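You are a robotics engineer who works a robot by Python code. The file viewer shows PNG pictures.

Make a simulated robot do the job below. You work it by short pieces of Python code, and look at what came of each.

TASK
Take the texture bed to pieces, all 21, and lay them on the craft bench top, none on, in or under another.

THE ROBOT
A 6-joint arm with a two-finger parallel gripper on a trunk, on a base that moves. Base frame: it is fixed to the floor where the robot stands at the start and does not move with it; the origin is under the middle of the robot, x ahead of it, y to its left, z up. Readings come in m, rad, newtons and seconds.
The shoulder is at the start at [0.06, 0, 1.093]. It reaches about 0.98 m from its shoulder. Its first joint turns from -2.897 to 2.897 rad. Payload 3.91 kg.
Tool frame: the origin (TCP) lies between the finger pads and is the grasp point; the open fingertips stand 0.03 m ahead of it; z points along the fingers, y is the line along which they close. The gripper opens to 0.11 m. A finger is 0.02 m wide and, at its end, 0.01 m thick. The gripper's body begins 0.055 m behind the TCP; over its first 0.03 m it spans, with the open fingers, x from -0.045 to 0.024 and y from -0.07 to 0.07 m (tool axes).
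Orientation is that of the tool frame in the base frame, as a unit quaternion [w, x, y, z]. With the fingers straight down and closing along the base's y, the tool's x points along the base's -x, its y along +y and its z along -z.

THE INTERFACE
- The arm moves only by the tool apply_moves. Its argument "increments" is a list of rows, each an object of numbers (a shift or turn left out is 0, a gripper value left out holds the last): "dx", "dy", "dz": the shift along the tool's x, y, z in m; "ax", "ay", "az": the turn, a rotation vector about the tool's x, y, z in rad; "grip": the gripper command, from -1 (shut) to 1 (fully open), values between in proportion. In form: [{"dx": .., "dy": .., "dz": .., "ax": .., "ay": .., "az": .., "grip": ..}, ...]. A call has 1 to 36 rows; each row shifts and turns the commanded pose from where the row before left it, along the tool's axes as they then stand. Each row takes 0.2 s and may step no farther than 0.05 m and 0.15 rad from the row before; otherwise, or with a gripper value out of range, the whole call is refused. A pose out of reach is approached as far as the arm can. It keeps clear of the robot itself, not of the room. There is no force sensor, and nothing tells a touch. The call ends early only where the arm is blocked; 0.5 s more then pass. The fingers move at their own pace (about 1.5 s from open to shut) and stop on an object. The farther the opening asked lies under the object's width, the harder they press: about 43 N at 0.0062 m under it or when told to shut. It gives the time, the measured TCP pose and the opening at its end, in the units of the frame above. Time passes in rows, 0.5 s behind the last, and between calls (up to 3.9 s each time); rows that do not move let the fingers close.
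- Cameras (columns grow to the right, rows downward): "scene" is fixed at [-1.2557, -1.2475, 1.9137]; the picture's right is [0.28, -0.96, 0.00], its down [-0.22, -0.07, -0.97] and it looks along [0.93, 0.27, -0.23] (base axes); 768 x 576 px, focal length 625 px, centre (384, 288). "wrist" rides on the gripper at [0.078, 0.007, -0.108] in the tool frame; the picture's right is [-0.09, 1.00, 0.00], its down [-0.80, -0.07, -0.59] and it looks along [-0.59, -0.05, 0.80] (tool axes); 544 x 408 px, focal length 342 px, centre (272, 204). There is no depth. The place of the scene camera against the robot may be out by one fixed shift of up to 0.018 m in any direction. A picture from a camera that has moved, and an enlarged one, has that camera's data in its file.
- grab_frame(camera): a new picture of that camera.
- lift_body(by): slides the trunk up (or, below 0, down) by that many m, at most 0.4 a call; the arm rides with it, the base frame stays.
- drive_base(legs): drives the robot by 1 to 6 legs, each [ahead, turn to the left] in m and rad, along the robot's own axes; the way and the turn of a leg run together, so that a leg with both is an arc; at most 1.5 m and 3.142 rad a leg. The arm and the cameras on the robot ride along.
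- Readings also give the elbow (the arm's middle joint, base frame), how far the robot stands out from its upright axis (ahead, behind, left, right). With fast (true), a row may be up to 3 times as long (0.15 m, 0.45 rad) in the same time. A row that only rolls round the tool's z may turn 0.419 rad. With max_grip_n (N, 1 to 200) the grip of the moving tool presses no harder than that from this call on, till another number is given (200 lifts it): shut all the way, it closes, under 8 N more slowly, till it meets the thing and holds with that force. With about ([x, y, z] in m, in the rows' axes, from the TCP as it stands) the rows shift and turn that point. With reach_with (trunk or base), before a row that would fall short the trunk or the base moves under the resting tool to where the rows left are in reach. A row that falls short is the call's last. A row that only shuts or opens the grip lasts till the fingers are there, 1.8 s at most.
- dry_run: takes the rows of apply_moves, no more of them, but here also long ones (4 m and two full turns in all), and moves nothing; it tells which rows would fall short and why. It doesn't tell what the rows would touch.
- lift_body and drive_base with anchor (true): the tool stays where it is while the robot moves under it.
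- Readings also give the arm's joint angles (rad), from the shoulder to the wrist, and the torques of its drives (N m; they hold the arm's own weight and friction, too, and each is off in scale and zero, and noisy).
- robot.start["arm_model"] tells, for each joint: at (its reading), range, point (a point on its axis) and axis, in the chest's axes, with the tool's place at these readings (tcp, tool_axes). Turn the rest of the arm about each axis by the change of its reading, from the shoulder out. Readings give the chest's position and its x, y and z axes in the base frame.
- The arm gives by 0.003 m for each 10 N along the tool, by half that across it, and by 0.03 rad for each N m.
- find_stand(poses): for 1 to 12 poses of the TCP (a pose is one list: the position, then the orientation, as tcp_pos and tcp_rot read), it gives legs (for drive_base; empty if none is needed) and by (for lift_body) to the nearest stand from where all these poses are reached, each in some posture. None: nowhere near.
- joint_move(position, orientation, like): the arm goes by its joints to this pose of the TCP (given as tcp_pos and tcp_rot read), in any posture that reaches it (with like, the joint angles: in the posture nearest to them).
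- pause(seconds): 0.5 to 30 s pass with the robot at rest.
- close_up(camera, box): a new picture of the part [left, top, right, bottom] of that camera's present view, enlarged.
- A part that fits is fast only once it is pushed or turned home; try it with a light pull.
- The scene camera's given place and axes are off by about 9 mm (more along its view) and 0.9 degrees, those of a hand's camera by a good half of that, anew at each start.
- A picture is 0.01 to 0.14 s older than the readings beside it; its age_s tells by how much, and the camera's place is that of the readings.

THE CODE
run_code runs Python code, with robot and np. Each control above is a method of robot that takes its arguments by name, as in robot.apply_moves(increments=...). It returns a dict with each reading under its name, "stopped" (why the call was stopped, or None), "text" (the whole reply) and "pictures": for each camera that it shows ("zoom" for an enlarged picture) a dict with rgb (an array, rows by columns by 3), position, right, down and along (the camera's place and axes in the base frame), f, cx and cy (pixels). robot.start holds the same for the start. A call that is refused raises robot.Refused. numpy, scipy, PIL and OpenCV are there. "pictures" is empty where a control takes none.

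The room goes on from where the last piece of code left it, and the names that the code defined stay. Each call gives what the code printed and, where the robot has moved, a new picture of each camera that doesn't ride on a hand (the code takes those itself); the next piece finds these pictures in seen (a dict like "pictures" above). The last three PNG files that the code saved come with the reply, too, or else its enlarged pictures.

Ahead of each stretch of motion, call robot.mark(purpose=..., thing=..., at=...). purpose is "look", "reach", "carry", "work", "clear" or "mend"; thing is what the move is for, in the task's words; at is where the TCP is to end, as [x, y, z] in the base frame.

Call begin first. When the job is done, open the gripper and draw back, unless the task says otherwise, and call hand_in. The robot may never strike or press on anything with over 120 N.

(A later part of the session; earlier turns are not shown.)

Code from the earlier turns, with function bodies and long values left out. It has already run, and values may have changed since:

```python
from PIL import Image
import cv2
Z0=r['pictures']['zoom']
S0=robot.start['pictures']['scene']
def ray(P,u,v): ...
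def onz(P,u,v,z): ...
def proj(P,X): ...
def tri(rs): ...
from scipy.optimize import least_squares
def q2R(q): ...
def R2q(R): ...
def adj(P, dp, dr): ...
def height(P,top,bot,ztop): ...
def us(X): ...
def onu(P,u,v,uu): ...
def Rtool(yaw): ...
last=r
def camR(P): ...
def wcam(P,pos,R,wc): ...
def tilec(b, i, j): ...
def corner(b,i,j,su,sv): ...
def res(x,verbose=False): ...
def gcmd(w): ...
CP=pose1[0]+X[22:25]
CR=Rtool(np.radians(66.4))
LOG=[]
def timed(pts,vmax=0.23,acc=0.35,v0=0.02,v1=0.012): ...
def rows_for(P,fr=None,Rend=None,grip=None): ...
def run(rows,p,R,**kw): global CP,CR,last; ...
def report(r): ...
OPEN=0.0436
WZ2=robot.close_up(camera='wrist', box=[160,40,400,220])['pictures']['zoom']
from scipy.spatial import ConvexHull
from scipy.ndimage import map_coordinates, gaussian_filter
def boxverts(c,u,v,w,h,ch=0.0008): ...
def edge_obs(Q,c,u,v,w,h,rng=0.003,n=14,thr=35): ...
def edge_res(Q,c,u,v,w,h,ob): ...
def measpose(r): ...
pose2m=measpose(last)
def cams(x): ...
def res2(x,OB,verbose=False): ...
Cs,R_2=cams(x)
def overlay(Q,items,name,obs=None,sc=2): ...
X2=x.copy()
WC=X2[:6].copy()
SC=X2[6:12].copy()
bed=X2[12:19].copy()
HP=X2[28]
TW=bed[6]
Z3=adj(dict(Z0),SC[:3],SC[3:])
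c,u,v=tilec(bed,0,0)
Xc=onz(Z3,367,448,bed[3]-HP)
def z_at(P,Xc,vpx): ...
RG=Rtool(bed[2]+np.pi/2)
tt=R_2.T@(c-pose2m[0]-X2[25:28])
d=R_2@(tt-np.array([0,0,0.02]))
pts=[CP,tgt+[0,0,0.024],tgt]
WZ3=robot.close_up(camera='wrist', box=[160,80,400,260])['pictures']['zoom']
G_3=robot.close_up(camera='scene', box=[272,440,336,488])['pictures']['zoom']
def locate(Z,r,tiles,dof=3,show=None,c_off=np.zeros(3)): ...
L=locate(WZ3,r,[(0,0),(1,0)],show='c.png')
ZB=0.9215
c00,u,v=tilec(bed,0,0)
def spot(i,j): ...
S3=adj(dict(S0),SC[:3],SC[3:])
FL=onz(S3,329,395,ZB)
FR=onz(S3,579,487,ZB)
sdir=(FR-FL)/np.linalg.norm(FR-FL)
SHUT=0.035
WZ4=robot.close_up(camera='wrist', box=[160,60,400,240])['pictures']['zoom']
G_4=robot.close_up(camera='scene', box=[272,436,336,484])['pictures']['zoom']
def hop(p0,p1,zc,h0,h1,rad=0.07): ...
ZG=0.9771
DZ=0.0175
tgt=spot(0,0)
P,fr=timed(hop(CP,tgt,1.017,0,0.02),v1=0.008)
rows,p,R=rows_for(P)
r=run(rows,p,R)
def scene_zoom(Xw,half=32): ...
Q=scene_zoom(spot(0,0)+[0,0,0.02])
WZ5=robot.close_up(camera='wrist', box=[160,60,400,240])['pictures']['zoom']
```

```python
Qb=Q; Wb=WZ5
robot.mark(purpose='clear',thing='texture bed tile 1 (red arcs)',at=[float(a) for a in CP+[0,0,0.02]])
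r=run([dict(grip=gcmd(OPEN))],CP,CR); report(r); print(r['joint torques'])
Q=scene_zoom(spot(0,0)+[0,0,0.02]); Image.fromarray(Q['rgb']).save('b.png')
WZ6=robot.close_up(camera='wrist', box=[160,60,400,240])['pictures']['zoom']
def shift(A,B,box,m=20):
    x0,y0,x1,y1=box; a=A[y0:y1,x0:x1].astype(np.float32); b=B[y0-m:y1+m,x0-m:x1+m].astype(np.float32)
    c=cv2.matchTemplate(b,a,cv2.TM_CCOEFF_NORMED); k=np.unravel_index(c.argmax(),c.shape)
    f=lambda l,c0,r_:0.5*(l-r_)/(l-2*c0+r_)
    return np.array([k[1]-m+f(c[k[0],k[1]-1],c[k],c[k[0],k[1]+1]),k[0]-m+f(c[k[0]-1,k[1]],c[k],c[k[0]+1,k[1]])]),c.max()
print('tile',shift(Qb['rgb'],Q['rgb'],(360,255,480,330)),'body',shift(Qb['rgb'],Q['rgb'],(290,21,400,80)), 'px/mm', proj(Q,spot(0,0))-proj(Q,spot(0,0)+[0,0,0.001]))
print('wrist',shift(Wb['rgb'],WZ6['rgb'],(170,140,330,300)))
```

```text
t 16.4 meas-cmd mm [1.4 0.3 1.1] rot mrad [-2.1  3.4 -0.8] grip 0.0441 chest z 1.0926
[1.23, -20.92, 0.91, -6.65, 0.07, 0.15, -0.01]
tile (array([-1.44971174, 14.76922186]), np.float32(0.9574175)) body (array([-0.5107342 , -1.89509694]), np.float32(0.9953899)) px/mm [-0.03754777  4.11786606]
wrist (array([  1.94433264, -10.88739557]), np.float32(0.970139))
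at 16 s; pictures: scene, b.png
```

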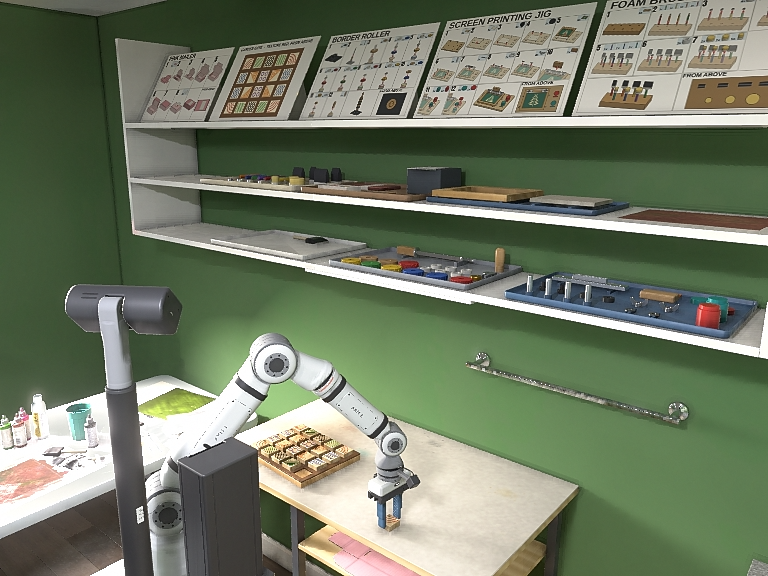

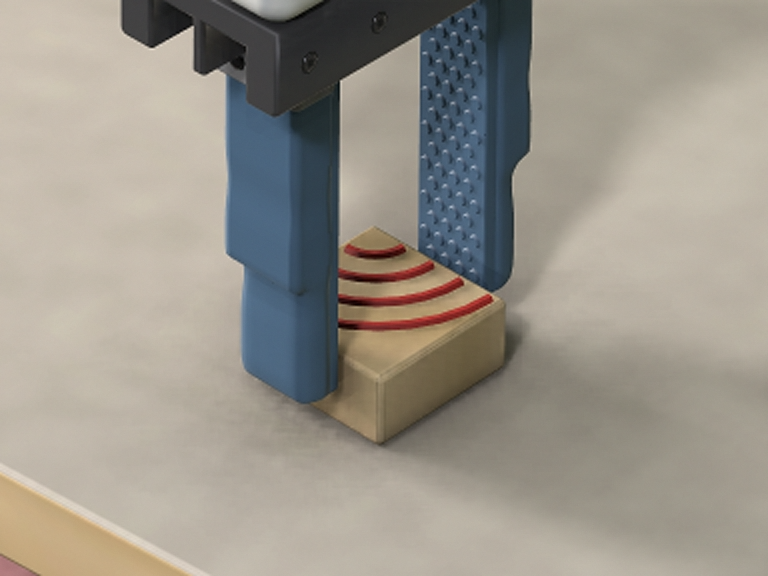

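```python
print('pred corner',proj(Qb,np.array([CP[0],CP[1],0.9214])-(u+v)*TW/2), 'seen (383,428)')
def edge_obs2(Q,c,u,v,w,h,rng=0.003,n=16):
    V=boxverts(c,u,v,w,h); p=proj(Q,V); H=ConvexHull(p).vertices
    img=gaussian_filter(Q['rgb'].astype(float),(0.8,0.8,0)); feat=img[...,1]-0.72*img[...,0]
    pxm=Q['f']/((c-Q['position'])@Q['along']); N=max(4,int(rng*pxm)); k=max(2,int(0.0011*pxm))
    out=[]; cen=p.mean(0)
    for a,b_ in zip(H,np.roll(H,-1)):
        if np.linalg.norm((V[a]-V[b_])[:2])<0.02: continue
        e=p[b_]-p[a]; e/=np.linalg.norm(e); nn=np.array([e[1],-e[0]])
        if nn@(p[a]-cen)<0: nn=-nn
        for t in np.linspace(0.08,0.92,n):
            q=p[a]*(1-t)+p[b_]*t; ts=np.arange(-N-k-1,N+k+1.01,0.5); pts=q+ts[:,None]*nn
            if pts.min()<4 or pts[:,0].max()>img.shape[1]-5 or pts[:,1].max()>img.shape[0]-5: continue
            col=np.mean([np.stack([map_coordinates(img[...,m],[pts[:,1]-0.5+s*e[1],pts[:,0]-0.5+s*e[0]],order=1) for m in range(3)],1) for s in(-3,-1.5,0,1.5,3)],0)
            rat=col[:,1]/(col[:,0]+1); g=-np.gradient(rat); best=None
            for m in range(2*k+2,len(ts)-2*k-2):
                if g[m]>=g[m-1] and g[m]>g[m+1]:
                    ci,co_=col[m-2*k],col[m+2*k]
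                    if 0.82<rat[m-2*k]<1.0 and 0.55<rat[m+2*k]<0.84 and rat[m-2*k]-rat[m+2*k]>0.06 and ci[0]>ci[2]+10 and co_[0]>co_[2] and ci[1]>co_[1]+8:
                        if best is None or g[m]>g[best]: best=m
            if best is None: continue
            out.append((a,b_,t,q+ts[best]*nn,nn))
    return out
def locate(Z,pos,R,tiles,show=None,fn=None,zs=0.0004):
    fn=fn or edge_obs2
    Q=wcam(Z,pos,R,WC); d=np.zeros(3)
    for it,rng in enumerate((0.005,0.0025,0.0015)):
        OB={ij:fn(Q,tilec(bed,*ij)[0]+d,u,v,TW,HP,rng=rng) for ij in tiles}
        f=lambda e: np.r_[np.concatenate([edge_res(Q,tilec(bed,*ij)[0]+e,u,v,TW,HP,ob) for ij,ob in OB.items()])/0.0006,e[:2]/0.005,e[2]/zs]
        s=least_squares(f,d,x_scale=0.001,loss=lambda z: np.where(np.arange(len(z))>=len(z)-3,np.array([z,np.ones_like(z),0*z]),np.array([2*(np.sqrt(1+z)-1),(1+z)**-.5,-.5*(1+z)**-1.5]))); d=s.x
    n=sum(len(o) for o in OB.values()); rr=f(d)[:-3]*0.6
    im=overlay(Q,[boxverts(tilec(bed,*ij)[0]+d,u,v,TW,HP) for ij in tiles],show,[o for ob in OB.values() for o in ob],sc=2 if show else 1)
    sdv=np.sqrt(np.diag(np.linalg.inv(s.jac.T@s.jac)))
    return dict(d=d,duvz=(np.array([d@u,d@v,d[2]])*1000).round(2),n=n,med=round(float(np.median(np.abs(rr))),2),im=im,sd=(np.abs([sdv[0],sdv[1],sdv[2]])*1000).round(2))
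def sh(L): return {k:L[k] for k in('duvz','n','med','sd')}
# test on the earlier pictures
for Zt,lg,tl in ((WZ2,LOG[0],[(0,0),(0,1),(1,0)]),(WZ3,LOG[1],[(0,0),(1,0)])):
    for fn in (edge_obs,edge_obs2):
        print(fn.__name__,sh(locate(Zt,lg[0],measpose(lg[2])[1],tl,fn=fn)))
ZH=ZG+0.024
c,_,_=tilec(bed,0,1); tgt=np.r_[c[:2],ZH]
robot.mark(purpose='reach',thing='texture bed tile 2 (blue waves)',at=[float(c[0]),float(c[1]),ZG])
P,fr=timed(hop(CP,tgt,1.018,0.016,0.0),v0=0.03,v1=0.02)
rows,p,R=rows_for(P); r=run(rows,p,R); report(r)
BOX=[150,60,410,255]
Zh=robot.close_up(camera='wrist', box=BOX)['pictures']['zoom']
L=locate(Zh,CP,measpose(r)[1],[(0,1),(0,2),(1,1)],show='a.png'); print(sh(L))
print(sh(locate(Zh,CP,measpose(r)[1],[(0,1),(0,2),(1,1)],fn=edge_obs)))
print(sh(locate(Zh,CP,measpose(r)[1],[(0,1)])))
```

```text
pred corner [389.74592462 446.94245305] seen (383,428)
edge_obs {'duvz': array([0.13, 0.27, 0.12]), 'n': 86, 'med': 0.09, 'sd': array([0.15, 0.21, 0.34])}
edge_obs2 {'duvz': array([ 0.12, -0.17,  0.53]), 'n': 117, 'med': 0.35, 'sd': array([0.13, 0.14, 0.33])}
edge_obs {'duvz': array([-0.56,  0.75, -0.18]), 'n': 49, 'med': 0.24, 'sd': array([0.2 , 0.3 , 0.36])}
edge_obs2 {'duvz': array([-0.31,  0.5 ,  0.1 ]), 'n': 64, 'med': 0.29, 'sd': array([0.2 , 0.19, 0.34])}
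t 19.3 meas-cmd mm [ 2.4 -0.5  0.6] rot mrad [-2.1  3.4 -0.8] grip 0.0441 chest z 1.0926
{'duvz': array([-0.87, -0.95,  0.2 ]), 'n': 120, 'med': 0.13, 'sd': array([0.11, 0.14, 0.3 ])}
{'duvz': array([-0.9 , -0.58, -0.48]), 'n': 84, 'med': 0.09, 'sd': array([0.15, 0.23, 0.33])}
{'duvz': array([-0.85, -0.9 ,  0.34]), 'n': 63, 'med': 0.11, 'sd': array([0.14, 0.17, 0.33])}
at 19 s; pictures: scene, a.png
```

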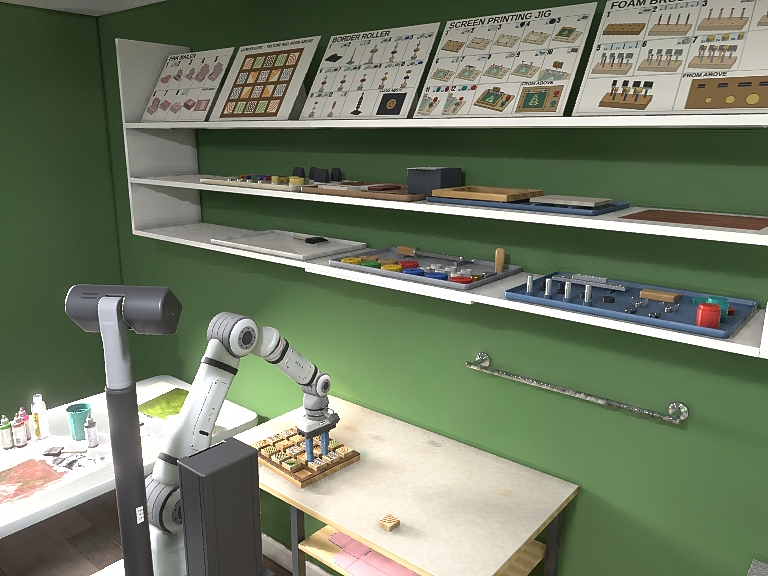

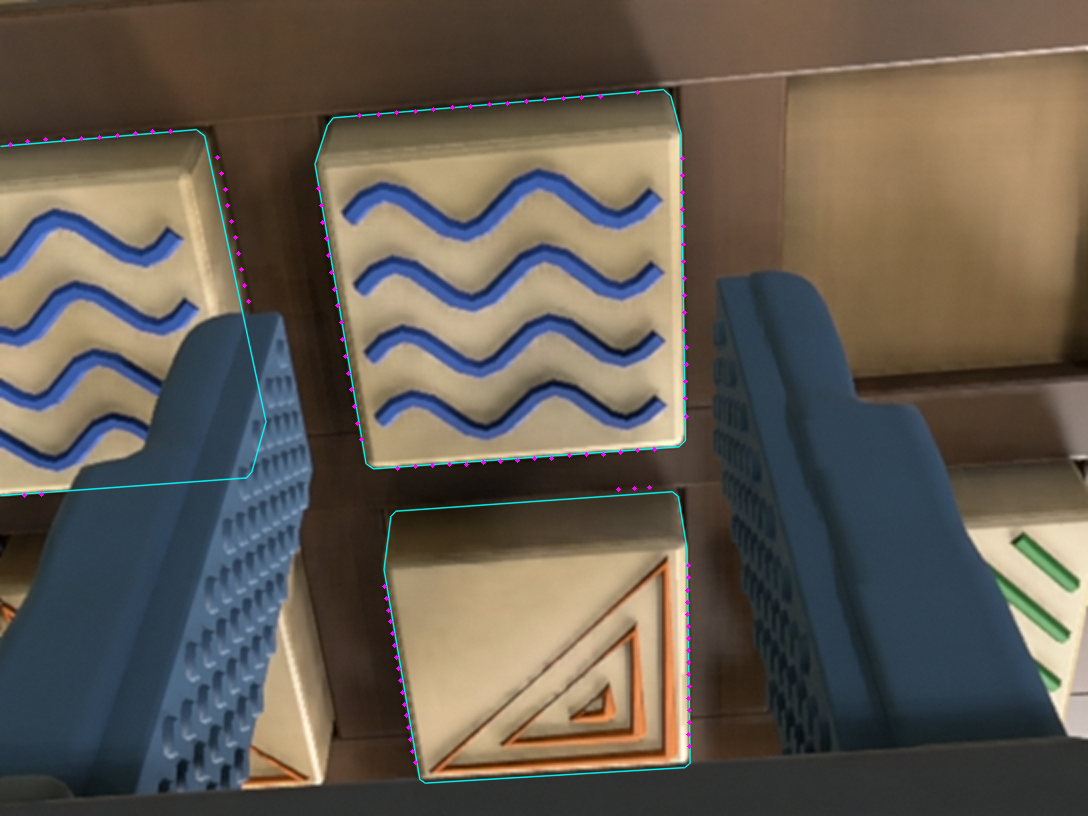

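```python
NAMES=[['red arcs','blue waves','blue waves','red arcs'],['green stripes','orange triangles','orange triangles','green stripes'],['black lattice','purple rings','purple rings','black lattice'],['green stripes','orange triangles','orange triangles','green stripes'],['red arcs','blue waves','blue waves','red arcs']]
def nm(i,j): return f'texture bed tile {4*i+j+1} ({NAMES[i][j]})'
REC={(0,0):dict(zg=ZG,zp=ZG-0.0175,dz=0.0,gap=4.05,d=np.zeros(3))}
def measure(i,j,show=None):
    Zh=robot.close_up(camera='wrist', box=BOX)['pictures']['zoom']
    tl=[(i,j)]+([(i+1,j)] if i<4 else [])
    Rm=measpose(last)[1]
    A=locate(Zh,CP,Rm,tl,show=show,zs=0.001); B=locate(Zh,CP,Rm,tl,fn=edge_obs,zs=0.001)
    print('  measure',(i,j),sh(A),sh(B))
    return A,B,Zh
def pick(i,j,d):
    c=tilec(bed,i,j)[0]+d; tgt=np.r_[c[:2],c[2]+0.0203]
    P,fr=timed([CP,tgt+[0,0,0.017],tgt],vmax=0.07,acc=0.2)
    rows,p,R=rows_for(P); rows.append(dict(grip=gcmd(SHUT)))
    r=run(rows,p,R); report(r)
    REC[(i,j)]=dict(zg=tgt[2],d=d.copy(),dz=d[2])
    assert 0.037<r['grip_width']<0.0405, 'odd width'
def place(i,j,zp):
    tgt=spot(i,j); tgt[2]=zp
    robot.mark(purpose='carry',thing=nm(i,j),at=[float(a) for a in tgt])
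    P,fr=timed(hop(CP,tgt,1.022,0.02,0.022),v0=0.01,v1=0.006)
    rows,p,R=rows_for(P); r=run(rows,p,R); report(r); tq=r['joint torques']
    assert 0.037<r['grip_width']<0.0405, 'lost tile'
    Qb=scene_zoom(spot(i,j)+[0,0,0.02]); Wb=robot.close_up(camera='wrist', box=[160,60,400,240])['pictures']['zoom']
    robot.mark(purpose='clear',thing=nm(i,j),at=[float(a) for a in CP])
    r=run([dict(grip=gcmd(OPEN))],CP,CR); report(r)
    Qa=scene_zoom(spot(i,j)+[0,0,0.02]); Wa=robot.close_up(camera='wrist', box=[160,60,400,240])['pictures']['zoom']
    pm=(proj(Qa,spot(i,j))-proj(Qa,spot(i,j)+[0,0,0.001]))[1]
    try:
        ts=shift(Qb['rgb'],Qa['rgb'],(360,275,480,345))[0][1]/pm; bs=shift(Qb['rgb'],Qa['rgb'],(290,21,400,90))[0][1]/pm
        ws=shift(Wb['rgb'],Wa['rgb'],(170,140,330,300))[0]
    except Exception as e: print(e); ts=bs=0; ws=np.zeros(2)
    print('  placed',(i,j),'zp',round(zp,4),'tile down mm',round(ts,2),'hand down mm',round(bs,2),'wrist px',ws.round(1),'tq',tq[1],tq[3],'->',r['joint torques'][1],r['joint torques'][3])
    REC[(i,j)].update(zp=zp,gap=ts-bs,ts=ts,bs=bs,Qb=Qb,Qa=Qa,Wb=Wb,Wa=Wa)
def hover(i,j,d):
    c=tilec(bed,i,j)[0]+d; tgt=np.r_[c[:2],ZH+d[2]]
    robot.mark(purpose='reach',thing=nm(i,j),at=[float(c[0]),float(c[1]),ZG])
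    P,fr=timed(hop(CP,tgt,1.018,0.018,0.0),v0=0.03,v1=0.02)
    rows,p,R=rows_for(P); r=run(rows,p,R); report(r)
def uvz(a): return (u*a[0]+v*a[1]+np.array([0,0,a[2]]))/1000
d=uvz([-0.88,-0.8,0])
pick(0,1,d); place(0,1,ZG-0.0215)
Image.fromarray(REC[(0,1)]['Qa']['rgb']).save('b.png')
hover(0,2,d); A,B,Zh=measure(0,2,'a.png')
```

```text
t 21.1 meas-cmd mm [ 2.1 -0.3  0.5] rot mrad [ 0.   0.  -0.8] grip 0.0391 chest z 1.0926
t 24.0 meas-cmd mm [ 0.5 -1.4  2.2] rot mrad [ 0.   0.  -0.8] grip 0.0391 chest z 1.0927
t 24.9 meas-cmd mm [ 0.4 -1.9 -0.8] rot mrad [-1.7 -1.  -0.8] grip 0.0437 chest z 1.0926
  placed (0, 1) zp 0.9556 tile down mm -0.02 hand down mm 2.48 wrist px [0.6 7.8] tq -19.64 -5.78 -> -24.04 -6.95
t 27.8 meas-cmd mm [ 1.7 -1.   0.9] rot mrad [ 0.7  2.7 -0.8] grip 0.0437 chest z 1.0926
  measure (0, 2) {'duvz': array([ 0.19, -0.93,  0.84]), 'n': 101, 'med': 0.11, 'sd': array([0.14, 0.19, 0.44])} {'duvz': array([ 0.22, -0.16, -0.62]), 'n': 71, 'med': 0.08, 'sd': array([0.21, 0.33, 0.54])}
at 28 s; pictures: scene, b.png, a.png
```

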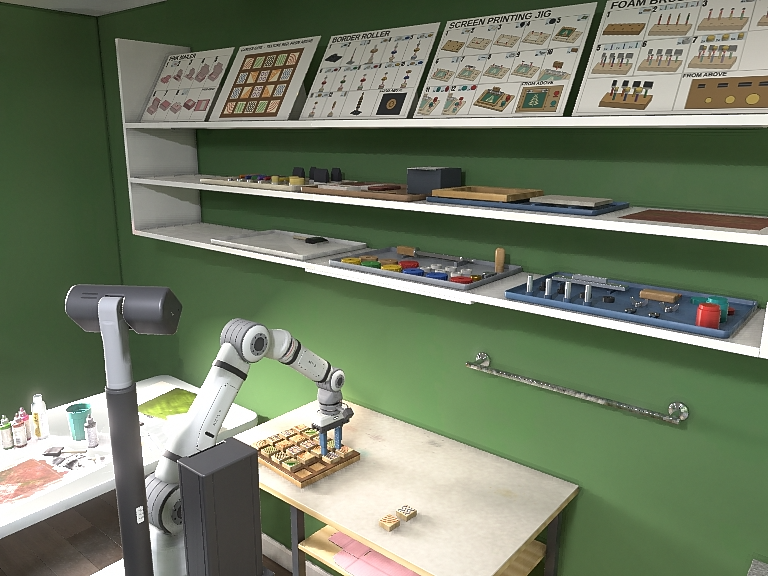

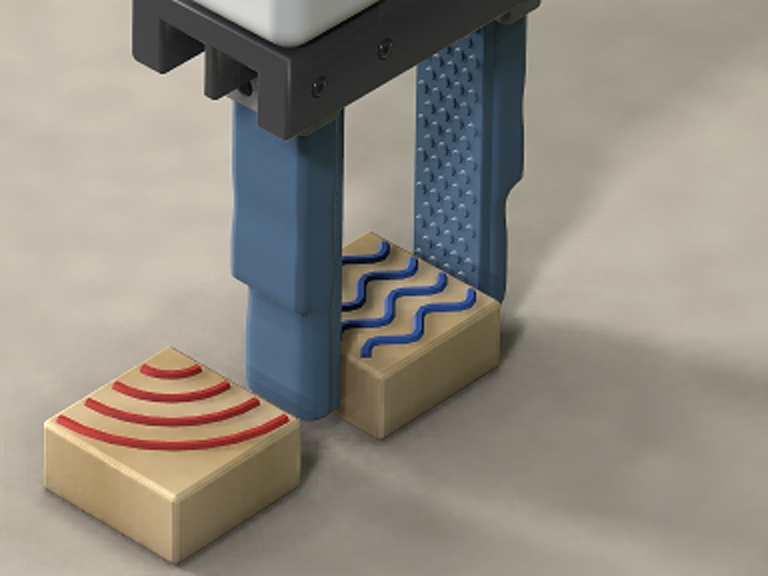

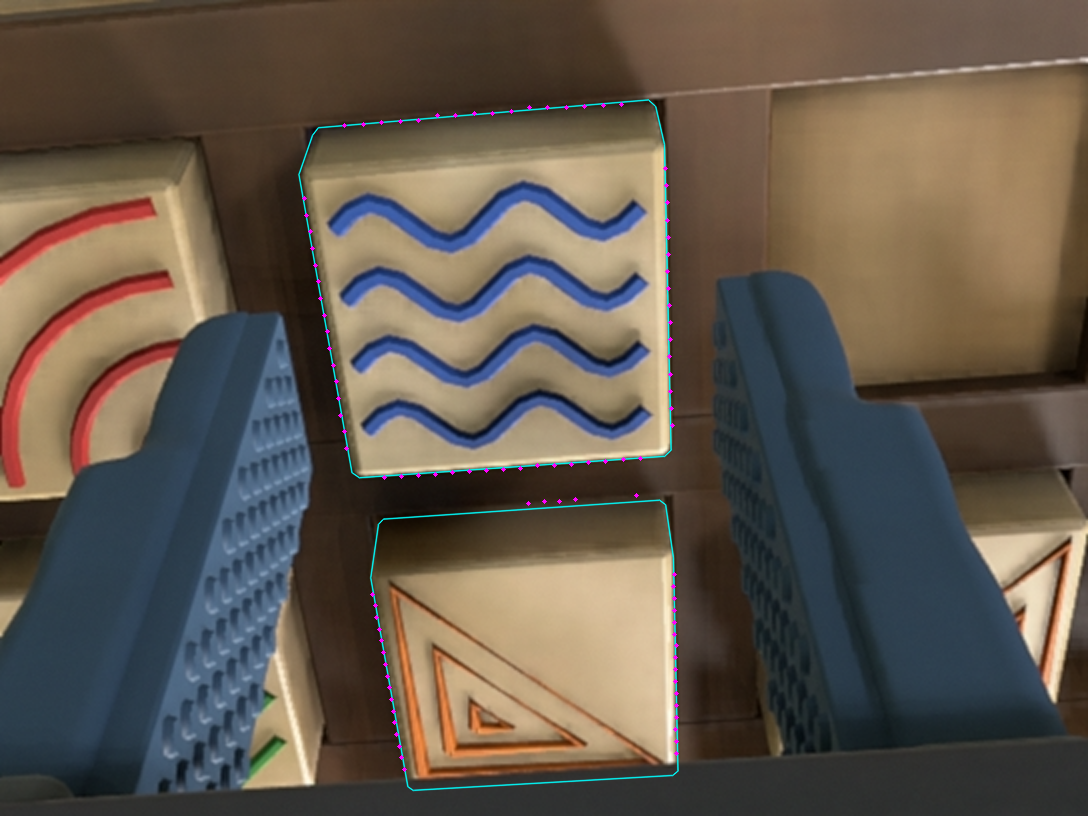

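```python
def auto_d(A,B):
    assert A['n']>40 and A['med']<0.4, 'poor fit'
    d=A['d']*0.5+B['d']*0.5 if (B['n']>30 and abs((A['d']-B['d'])@u)<0.0008) else A['d']
    assert np.abs(d).max()<0.006
    return d
def cycle(i,j,nxt,zoff):
    global A,B,Zh
    d=auto_d(A,B); pick(i,j,d)
    place(i,j,zoff)
    if nxt:
        d0=d*0.6
        hover(*nxt,d0); A,B,Zh=measure(*nxt,'a.png')
cycle(0,2,(0,3),0.9575)
cycle(0,3,(1,0),0.9575)
Image.fromarray(np.vstack([np.hstack([WZ5['rgb'],REC[(0,1)]['Wb']['rgb']]),np.hstack([REC[(0,2)]['Wb']['rgb'],REC[(0,3)]['Wb']['rgb']])])).save('b.png')
Image.fromarray(REC[(0,3)]['Qa']['rgb']).save('c.png')
```

```text
t 29.7 meas-cmd mm [ 1.7 -0.2  2.4] rot mrad [-1.7 -1.  -0.8] grip 0.0387 chest z 1.0926
t 32.8 meas-cmd mm [ 3.8 -1.3 -0.4] rot mrad [ 0.7  2.7 -0.8] grip 0.0387 chest z 1.0926
t 33.5 meas-cmd mm [ 3.1 -1.1  0. ] rot mrad [ 0.7  2.7 -0.8] grip 0.0438 chest z 1.0926
  placed (0, 2) zp 0.9575 tile down mm 0.25 hand down mm 0.49 wrist px [-2. -1.] tq -25.81 -7.06 -> -25.53 -7.97
t 36.4 meas-cmd mm [ 1.6 -3.   1. ] rot mrad [ 0.7  2.7 -0.8] grip 0.0438 chest z 1.0926
  measure (0, 3) {'duvz': array([-0.38,  0.09,  1.1 ]), 'n': 102, 'med': 0.12, 'sd': array([0.14, 0.19, 0.43])} {'duvz': array([-0.41,  1.23, -1.67]), 'n': 80, 'med': 0.25, 'sd': array([0.22, 0.36, 0.55])}
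t 38.2 meas-cmd mm [ 3.1 -1.4  0.3] rot mrad [-1.   1.7 -0.8] grip 0.0389 chest z 1.0926
t 41.2 meas-cmd mm [-0.8 -1.3 -0.7] rot mrad [ 0.   0.  -0.8] grip 0.0389 chest z 1.0927
t 41.8 meas-cmd mm [-1.5 -2.6 -1.6] rot mrad [-1.7 -1.  -0.8] grip 0.0439 chest z 1.0925
  placed (0, 3) zp 0.9575 tile down mm 0.14 hand down mm 2.11 wrist px [-0.1  6. ] tq -26.26 -7.09 -> -28.2 -8.07
t 45.1 meas-cmd mm [ 0.9  0.4 -1.2] rot mrad [ 0.   0.  -0.8] grip 0.0439 chest z 1.0926
  measure (1, 0) {'duvz': array([ 1.03, -1.05,  2.21]), 'n': 85, 'med': 0.22, 'sd': array([0.19, 0.2 , 0.5 ])} {'duvz': array([ 0.93,  0.13, -0.36]), 'n': 83, 'med': 0.29, 'sd': array([0.21, 0.34, 0.52])}
at 45 s; pictures: scene, a.png, b.png, c.png
```

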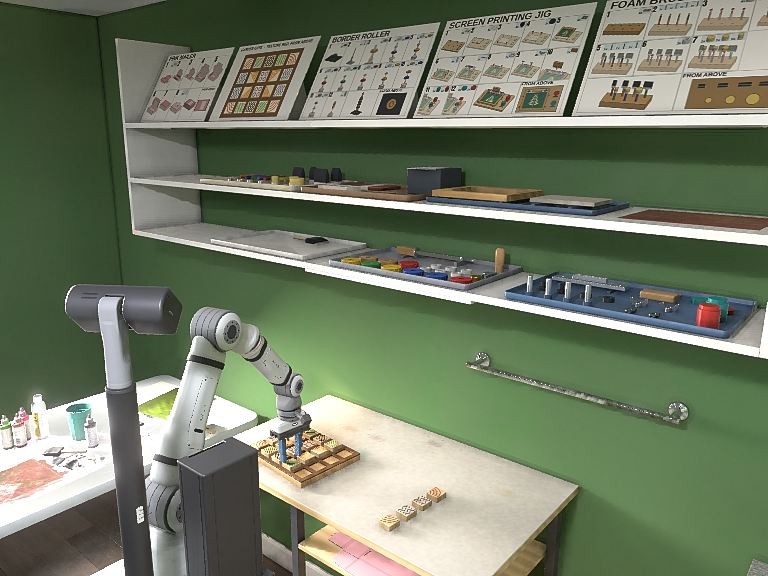

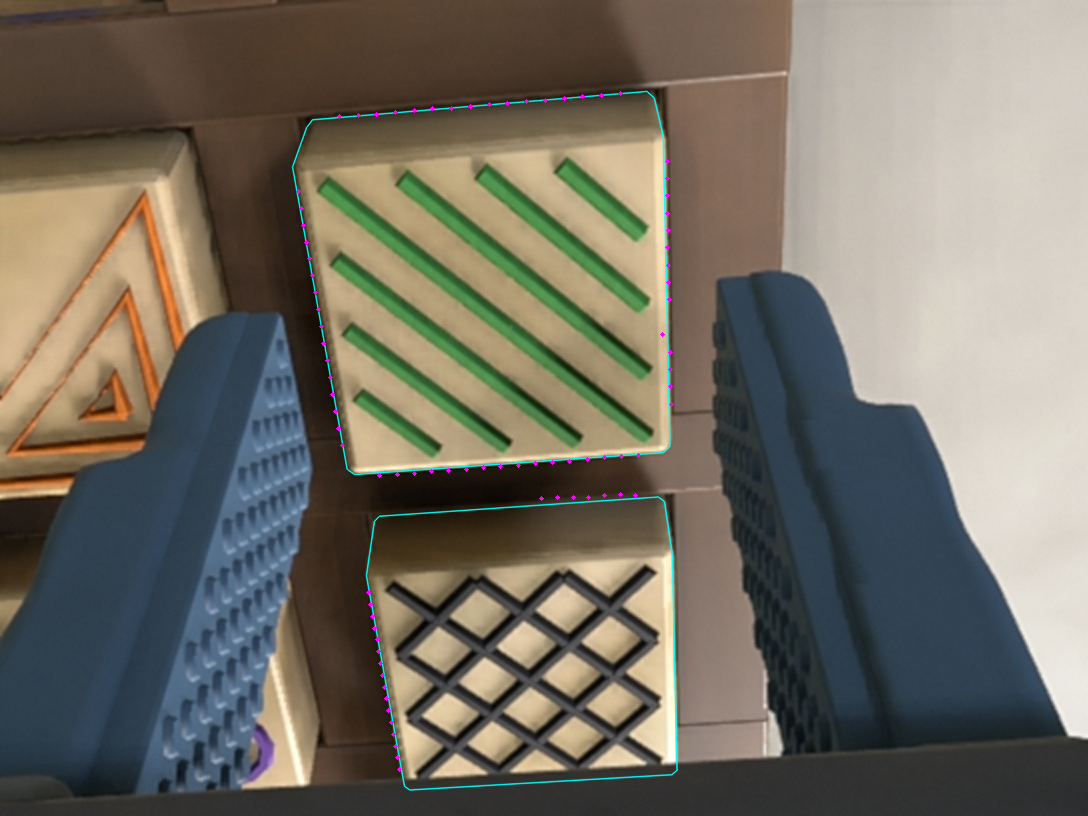

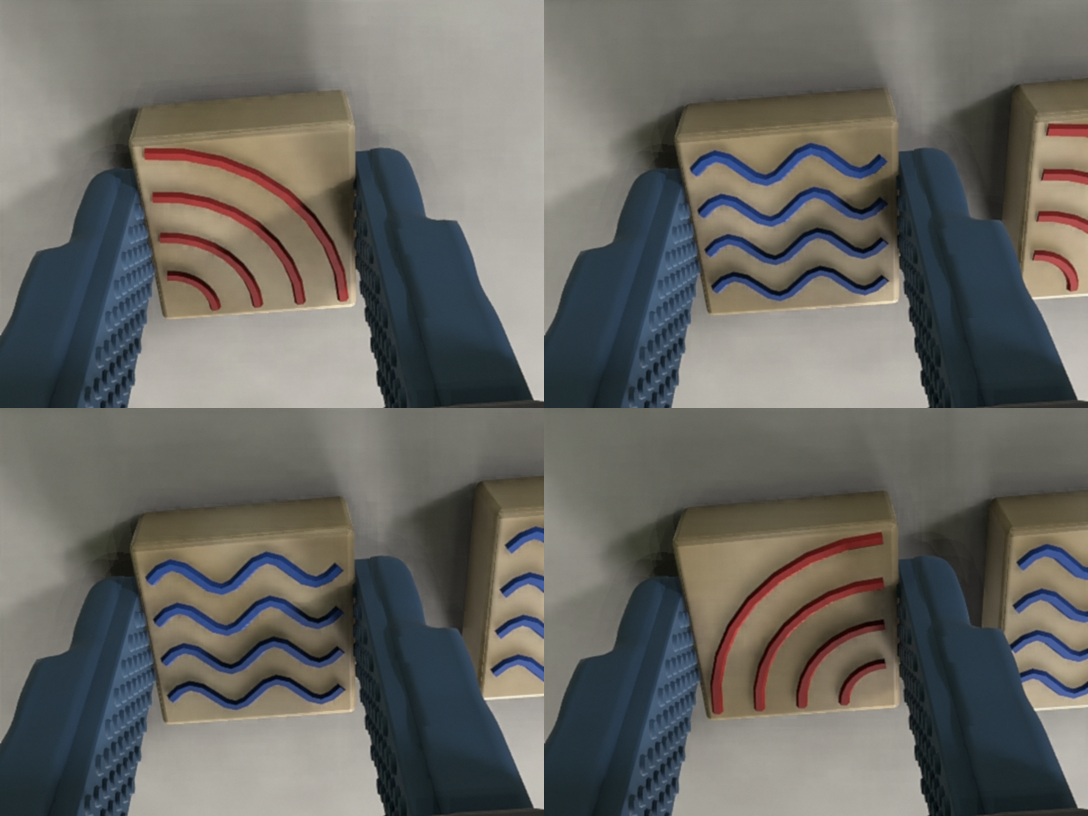

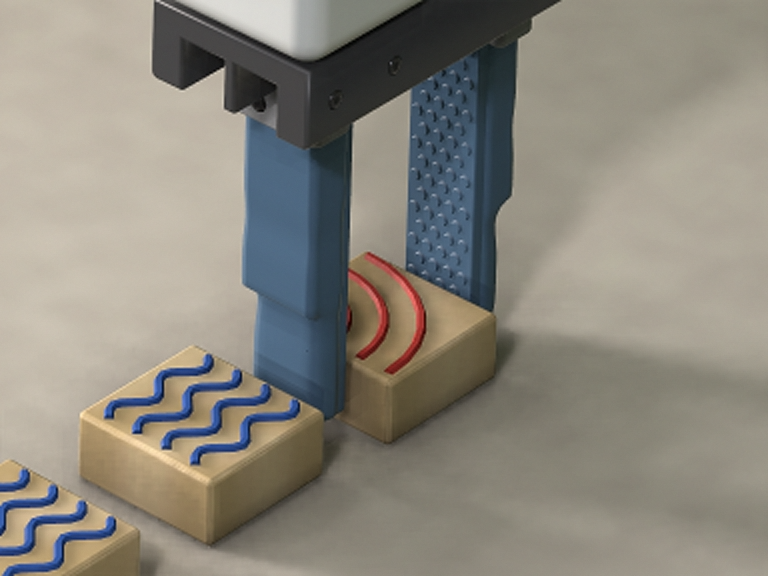

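```python
ZP={0:0.9565,1:0.9573,2:0.9573,3:0.958}
for j in range(4):
    cycle(1,j,(1,j+1) if j<3 else (2,0),ZP[j])
Image.fromarray(np.vstack([np.hstack([REC[(1,0)]['Wb']['rgb'],REC[(1,1)]['Wb']['rgb']]),np.hstack([REC[(1,2)]['Wb']['rgb'],REC[(1,3)]['Wb']['rgb']])])).save('b.png')
Image.fromarray(robot.close_up(camera='scene', box=[240,395,470,567])['pictures']['zoom']['rgb']).save('c.png')
```

```text
t 46.7 meas-cmd mm [ 1.3 -0.4 -0.1] rot mrad [-1.7 -1.  -0.8] grip 0.039 chest z 1.0926
t 49.7 meas-cmd mm [1.  1.  1.6] rot mrad [-1.7 -1.  -0.8] grip 0.0389 chest z 1.0927
t 50.5 meas-cmd mm [ 3.2  0.4 -0.7] rot mrad [-1.7 -1.  -0.8] grip 0.0442 chest z 1.0926
  placed (1, 0) zp 0.9565 tile down mm 0.01 hand down mm 1.51 wrist px [0.7 5.2] tq -18.51 -5.89 -> -20.62 -6.41
t 53.3 meas-cmd mm [ 1.7 -0.2  0.9] rot mrad [-2.7  0.7 -0.8] grip 0.0442 chest z 1.0926
  measure (1, 1) {'duvz': array([ 1.49, -1.38,  0.43]), 'n': 91, 'med': 0.13, 'sd': array([0.15, 0.21, 0.46])} {'duvz': array([ 1.4 ,  4.99, -1.14]), 'n': 65, 'med': 0.1, 'sd': array([0.16, 0.23, 0.59])}
t 55.1 meas-cmd mm [ 0.8 -2.7  0.5] rot mrad [-3.8  2.4  2. ] grip 0.0389 chest z 1.0926
t 58.1 meas-cmd mm [-0.1 -0.9  1.5] rot mrad [-3.8  2.4  2. ] grip 0.039 chest z 1.0926
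t 58.8 meas-cmd mm [-0.2 -1.3  1.4] rot mrad [-1.   1.7  2. ] grip 0.0439 chest z 1.0926
  placed (1, 1) zp 0.9573 tile down mm 1.29 hand down mm 0.47 wrist px [-0.3 -2. ] tq -22.37 -7.25 -> -22.5 -6.9
t 61.6 meas-cmd mm [ 1.6 -2.  -0.1] rot mrad [-3.8  2.4  2. ] grip 0.0439 chest z 1.0926
  measure (1, 2) {'duvz': array([ 0.64, -1.12,  1.77]), 'n': 94, 'med': 0.14, 'sd': array([0.14, 0.2 , 0.46])} {'duvz': array([ 0.58, -0.25, -0.26]), 'n': 80, 'med': 0.14, 'sd': array([0.21, 0.36, 0.49])}
t 63.1 meas-cmd mm [ 1.4 -0.8 -0.4] rot mrad [-3.8  2.4  2. ] grip 0.039 chest z 1.0926
t 66.2 meas-cmd mm [ 0.7 -0.5  0. ] rot mrad [-3.8  2.4  2. ] grip 0.039 chest z 1.0926
t 66.7 meas-cmd mm [ 0.5 -0.6 -0.1] rot mrad [-3.8  2.4  2. ] grip 0.0443 chest z 1.0926
  placed (1, 2) zp 0.9573 tile down mm 0.03 hand down mm 0.46 wrist px [-0.   0.9] tq -25.37 -7.14 -> -24.57 -7.48
t 69.6 meas-cmd mm [ 0.1 -1.1  0. ] rot mrad [-3.8  2.4  2. ] grip 0.0443 chest z 1.0926
  measure (1, 3) {'duvz': array([ 1.52, -0.97,  1.77]), 'n': 96, 'med': 0.11, 'sd': array([0.14, 0.19, 0.44])} {'duvz': array([ 1.56, -0.05, -0.96]), 'n': 82, 'med': 0.27, 'sd': array([0.22, 0.36, 0.51])}
t 71.7 meas-cmd mm [1.6 0.2 1.1] rot mrad [-3.8  2.4  2. ] grip 0.039 chest z 1.0926
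t 74.7 meas-cmd mm [ 1.8 -0.5  0.1] rot mrad [-3.8  2.4  2. ] grip 0.039 chest z 1.0926
t 75.7 meas-cmd mm [ 0.5 -0.8 -2. ] rot mrad [ 2.1 -3.4 -0.8] grip 0.0438 chest z 1.0926
  placed (1, 3) zp 0.958 tile down mm -0.16 hand down mm 2.13 wrist px [-0.1  3.9] tq -25.79 -7.64 -> -27.76 -7.89
t 78.9 meas-cmd mm [1.8 1.  0.4] rot mrad [ 1.  -1.7 -0.8] grip 0.0438 chest z 1.0926
  measure (2, 0) {'duvz': array([ 0.31, -2.43,  1.16]), 'n': 77, 'med': 0.1, 'sd': array([0.18, 0.2 , 0.51])} {'duvz': array([ 0.23, -1.5 , -0.97]), 'n': 83, 'med': 0.08, 'sd': array([0.21, 0.34, 0.48])}
at 79 s; pictures: scene, a.png, b.png, c.png
```

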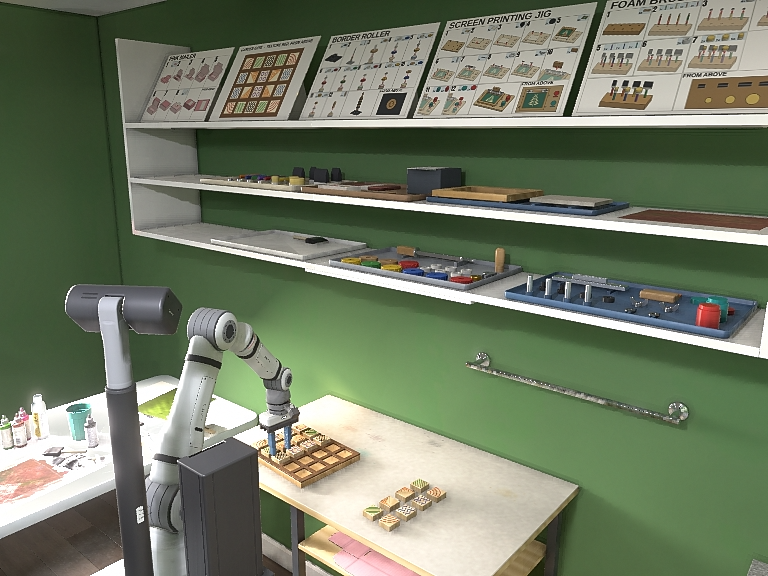

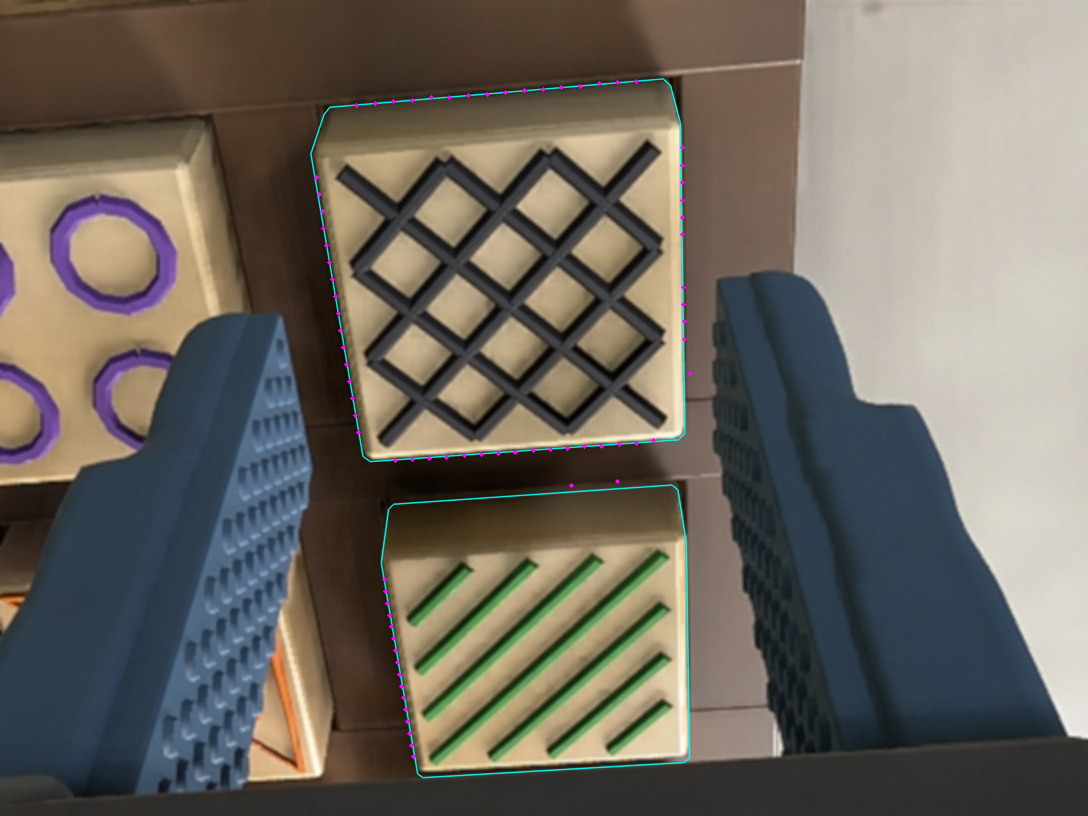

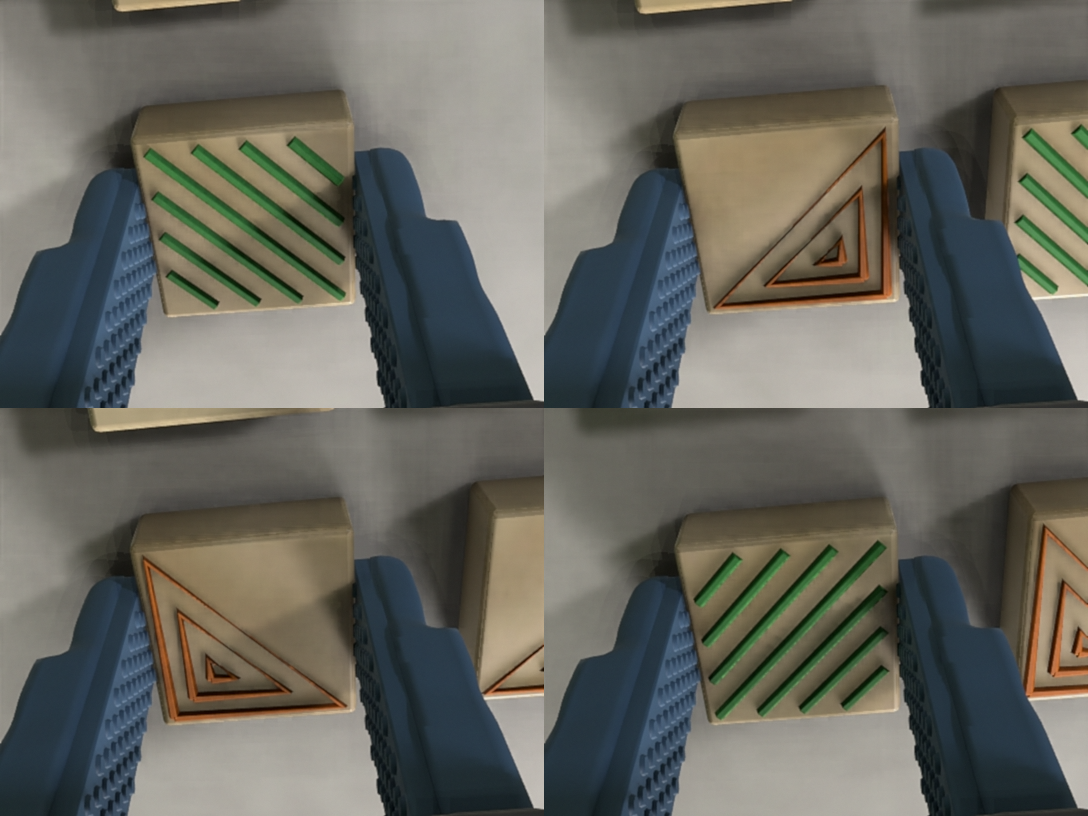

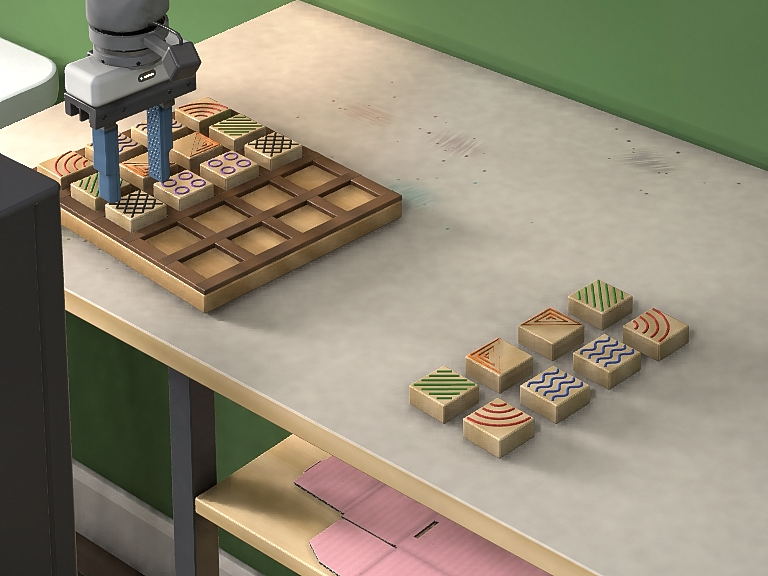

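```python
def auto_d(A,B):
    assert A['n']>40 and A['med']<0.4, 'poor fit'
    e=A['d']-B['d']
    d=(A['d']+B['d'])/2 if (B['n']>30 and abs(e@u)<0.0008 and abs(e@v)<0.002) else A['d']+uvz([0,0.45,-1.0])
    assert np.abs(d).max()<0.006
    return d
ZP={0:0.9568,1:0.957,2:0.9573,3:0.958}
def row(i):
    for j in range(4):
        nxt=(i,j+1) if j<3 else ((i+1,0) if i<4 else None)
        cycle(i,j,nxt,ZP[j])
    Image.fromarray(np.vstack([np.hstack([REC[(i,0)]['Wb']['rgb'],REC[(i,1)]['Wb']['rgb']]),np.hstack([REC[(i,2)]['Wb']['rgb'],REC[(i,3)]['Wb']['rgb']])])).save('b.png')
    Image.fromarray(robot.close_up(camera='scene', box=[240,395,470,567])['pictures']['zoom']['rgb']).save('c.png')
row(2)
```

```text
t 80.8 meas-cmd mm [1.2 1.2 1.4] rot mrad [-0.3  4.5 -0.8] grip 0.0387 chest z 1.0926
t 83.8 meas-cmd mm [1.9 0.7 1.1] rot mrad [-1.7 -1.  -0.8] grip 0.0387 chest z 1.0926
t 84.7 meas-cmd mm [1.9 0.6 0.8] rot mrad [-1.7 -1.  -0.8] grip 0.0437 chest z 1.0926
  placed (2, 0) zp 0.9568 tile down mm 0.16 hand down mm 0.46 wrist px [0.1 0.5] tq -19.09 -5.77 -> -19.05 -6.42
t 87.6 meas-cmd mm [-0.9 -0.7  2.4] rot mrad [-2.7  0.7 -0.8] grip 0.0437 chest z 1.0926
  measure (2, 1) {'duvz': array([ 2.49, -0.21,  0.22]), 'n': 92, 'med': 0.11, 'sd': array([0.14, 0.2 , 0.45])} {'duvz': array([ 2.4 ,  6.32, -2.08]), 'n': 63, 'med': 0.15, 'sd': array([0.17, 0.25, 0.62])}
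t 89.5 meas-cmd mm [0.9 0.  0.8] rot mrad [-5.1 -3.1  2. ] grip 0.0392 chest z 1.093
t 92.4 meas-cmd mm [-0.9  0.3  1.1] rot mrad [ 2.1 -3.4 -0.8] grip 0.0386 chest z 1.0927
t 92.9 meas-cmd mm [-1.   0.3  1.2] rot mrad [ 2.1 -3.4 -0.8] grip 0.044 chest z 1.0927
  placed (2, 1) zp 0.957 tile down mm 0.68 hand down mm 0.0 wrist px [-0.9 -1.8] tq -22.37 -6.63 -> -22.09 -6.57
t 95.7 meas-cmd mm [ 2.1  0.8 -0.7] rot mrad [ 0.   0.  -0.8] grip 0.044 chest z 1.0927
  measure (2, 2) {'duvz': array([ 1.42, -0.96,  1.66]), 'n': 75, 'med': 0.14, 'sd': array([0.15, 0.23, 0.52])} {'duvz': array([ 1.46,  0.03, -1.17]), 'n': 84, 'med': 0.32, 'sd': array([0.23, 0.37, 0.52])}
t 97.2 meas-cmd mm [ 2.2 -0.7  1.2] rot mrad [-4.5 -0.3  3.7] grip 0.0392 chest z 1.0927
t 100.2 meas-cmd mm [3.2 1.5 0. ] rot mrad [-4.5 -0.3  2. ] grip 0.0388 chest z 1.0927
t 100.9 meas-cmd mm [ 3.2  1.4 -0.2] rot mrad [-4.5 -0.3  2. ] grip 0.0443 chest z 1.0927
  placed (2, 2) zp 0.9573 tile down mm 0.06 hand down mm 0.48 wrist px [0.3 0.9] tq -24.12 -7.22 -> -24.13 -7.45
t 103.8 meas-cmd mm [ 1.6 -1.7  0.2] rot mrad [-3.8  2.4  2. ] grip 0.0443 chest z 1.0927
  measure (2, 3) {'duvz': array([-0.19, -0.53,  1.14]), 'n': 106, 'med': 0.12, 'sd': array([0.14, 0.2 , 0.44])} {'duvz': array([-0.25,  0.49, -1.34]), 'n': 82, 'med': 0.3, 'sd': array([0.22, 0.37, 0.55])}
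t 105.8 meas-cmd mm [ 2.6 -0.9  0.7] rot mrad [ 4.5  0.3 -0.8] grip 0.0391 chest z 1.0927
t 108.8 meas-cmd mm [-0.1  1.7 -0.9] rot mrad [ 2.7 -0.7 -0.8] grip 0.0391 chest z 1.0927
t 109.5 meas-cmd mm [1.8 0.8 0. ] rot mrad [ 2.7 -0.7 -0.8] grip 0.0441 chest z 1.0927
  placed (2, 3) zp 0.958 tile down mm 0.69 hand down mm -0.08 wrist px [ 4.7 -3.4] tq -26.55 -7.58 -> -27.16 -7.78
t 112.8 meas-cmd mm [ 2.1 -1.3  0.6] rot mrad [ 2.7 -0.7 -0.8] grip 0.0441 chest z 1.0927
  measure (3, 0) {'duvz': array([-1.83, -0.02,  0.09]), 'n': 56, 'med': 0.23, 'sd': array([0.24, 0.23, 0.65])} {'duvz': array([-1.76,  0.98, -2.2 ]), 'n': 76, 'med': 0.16, 'sd': array([0.22, 0.38, 0.52])}
at 113 s; pictures: scene, a.png, b.png, c.png
```

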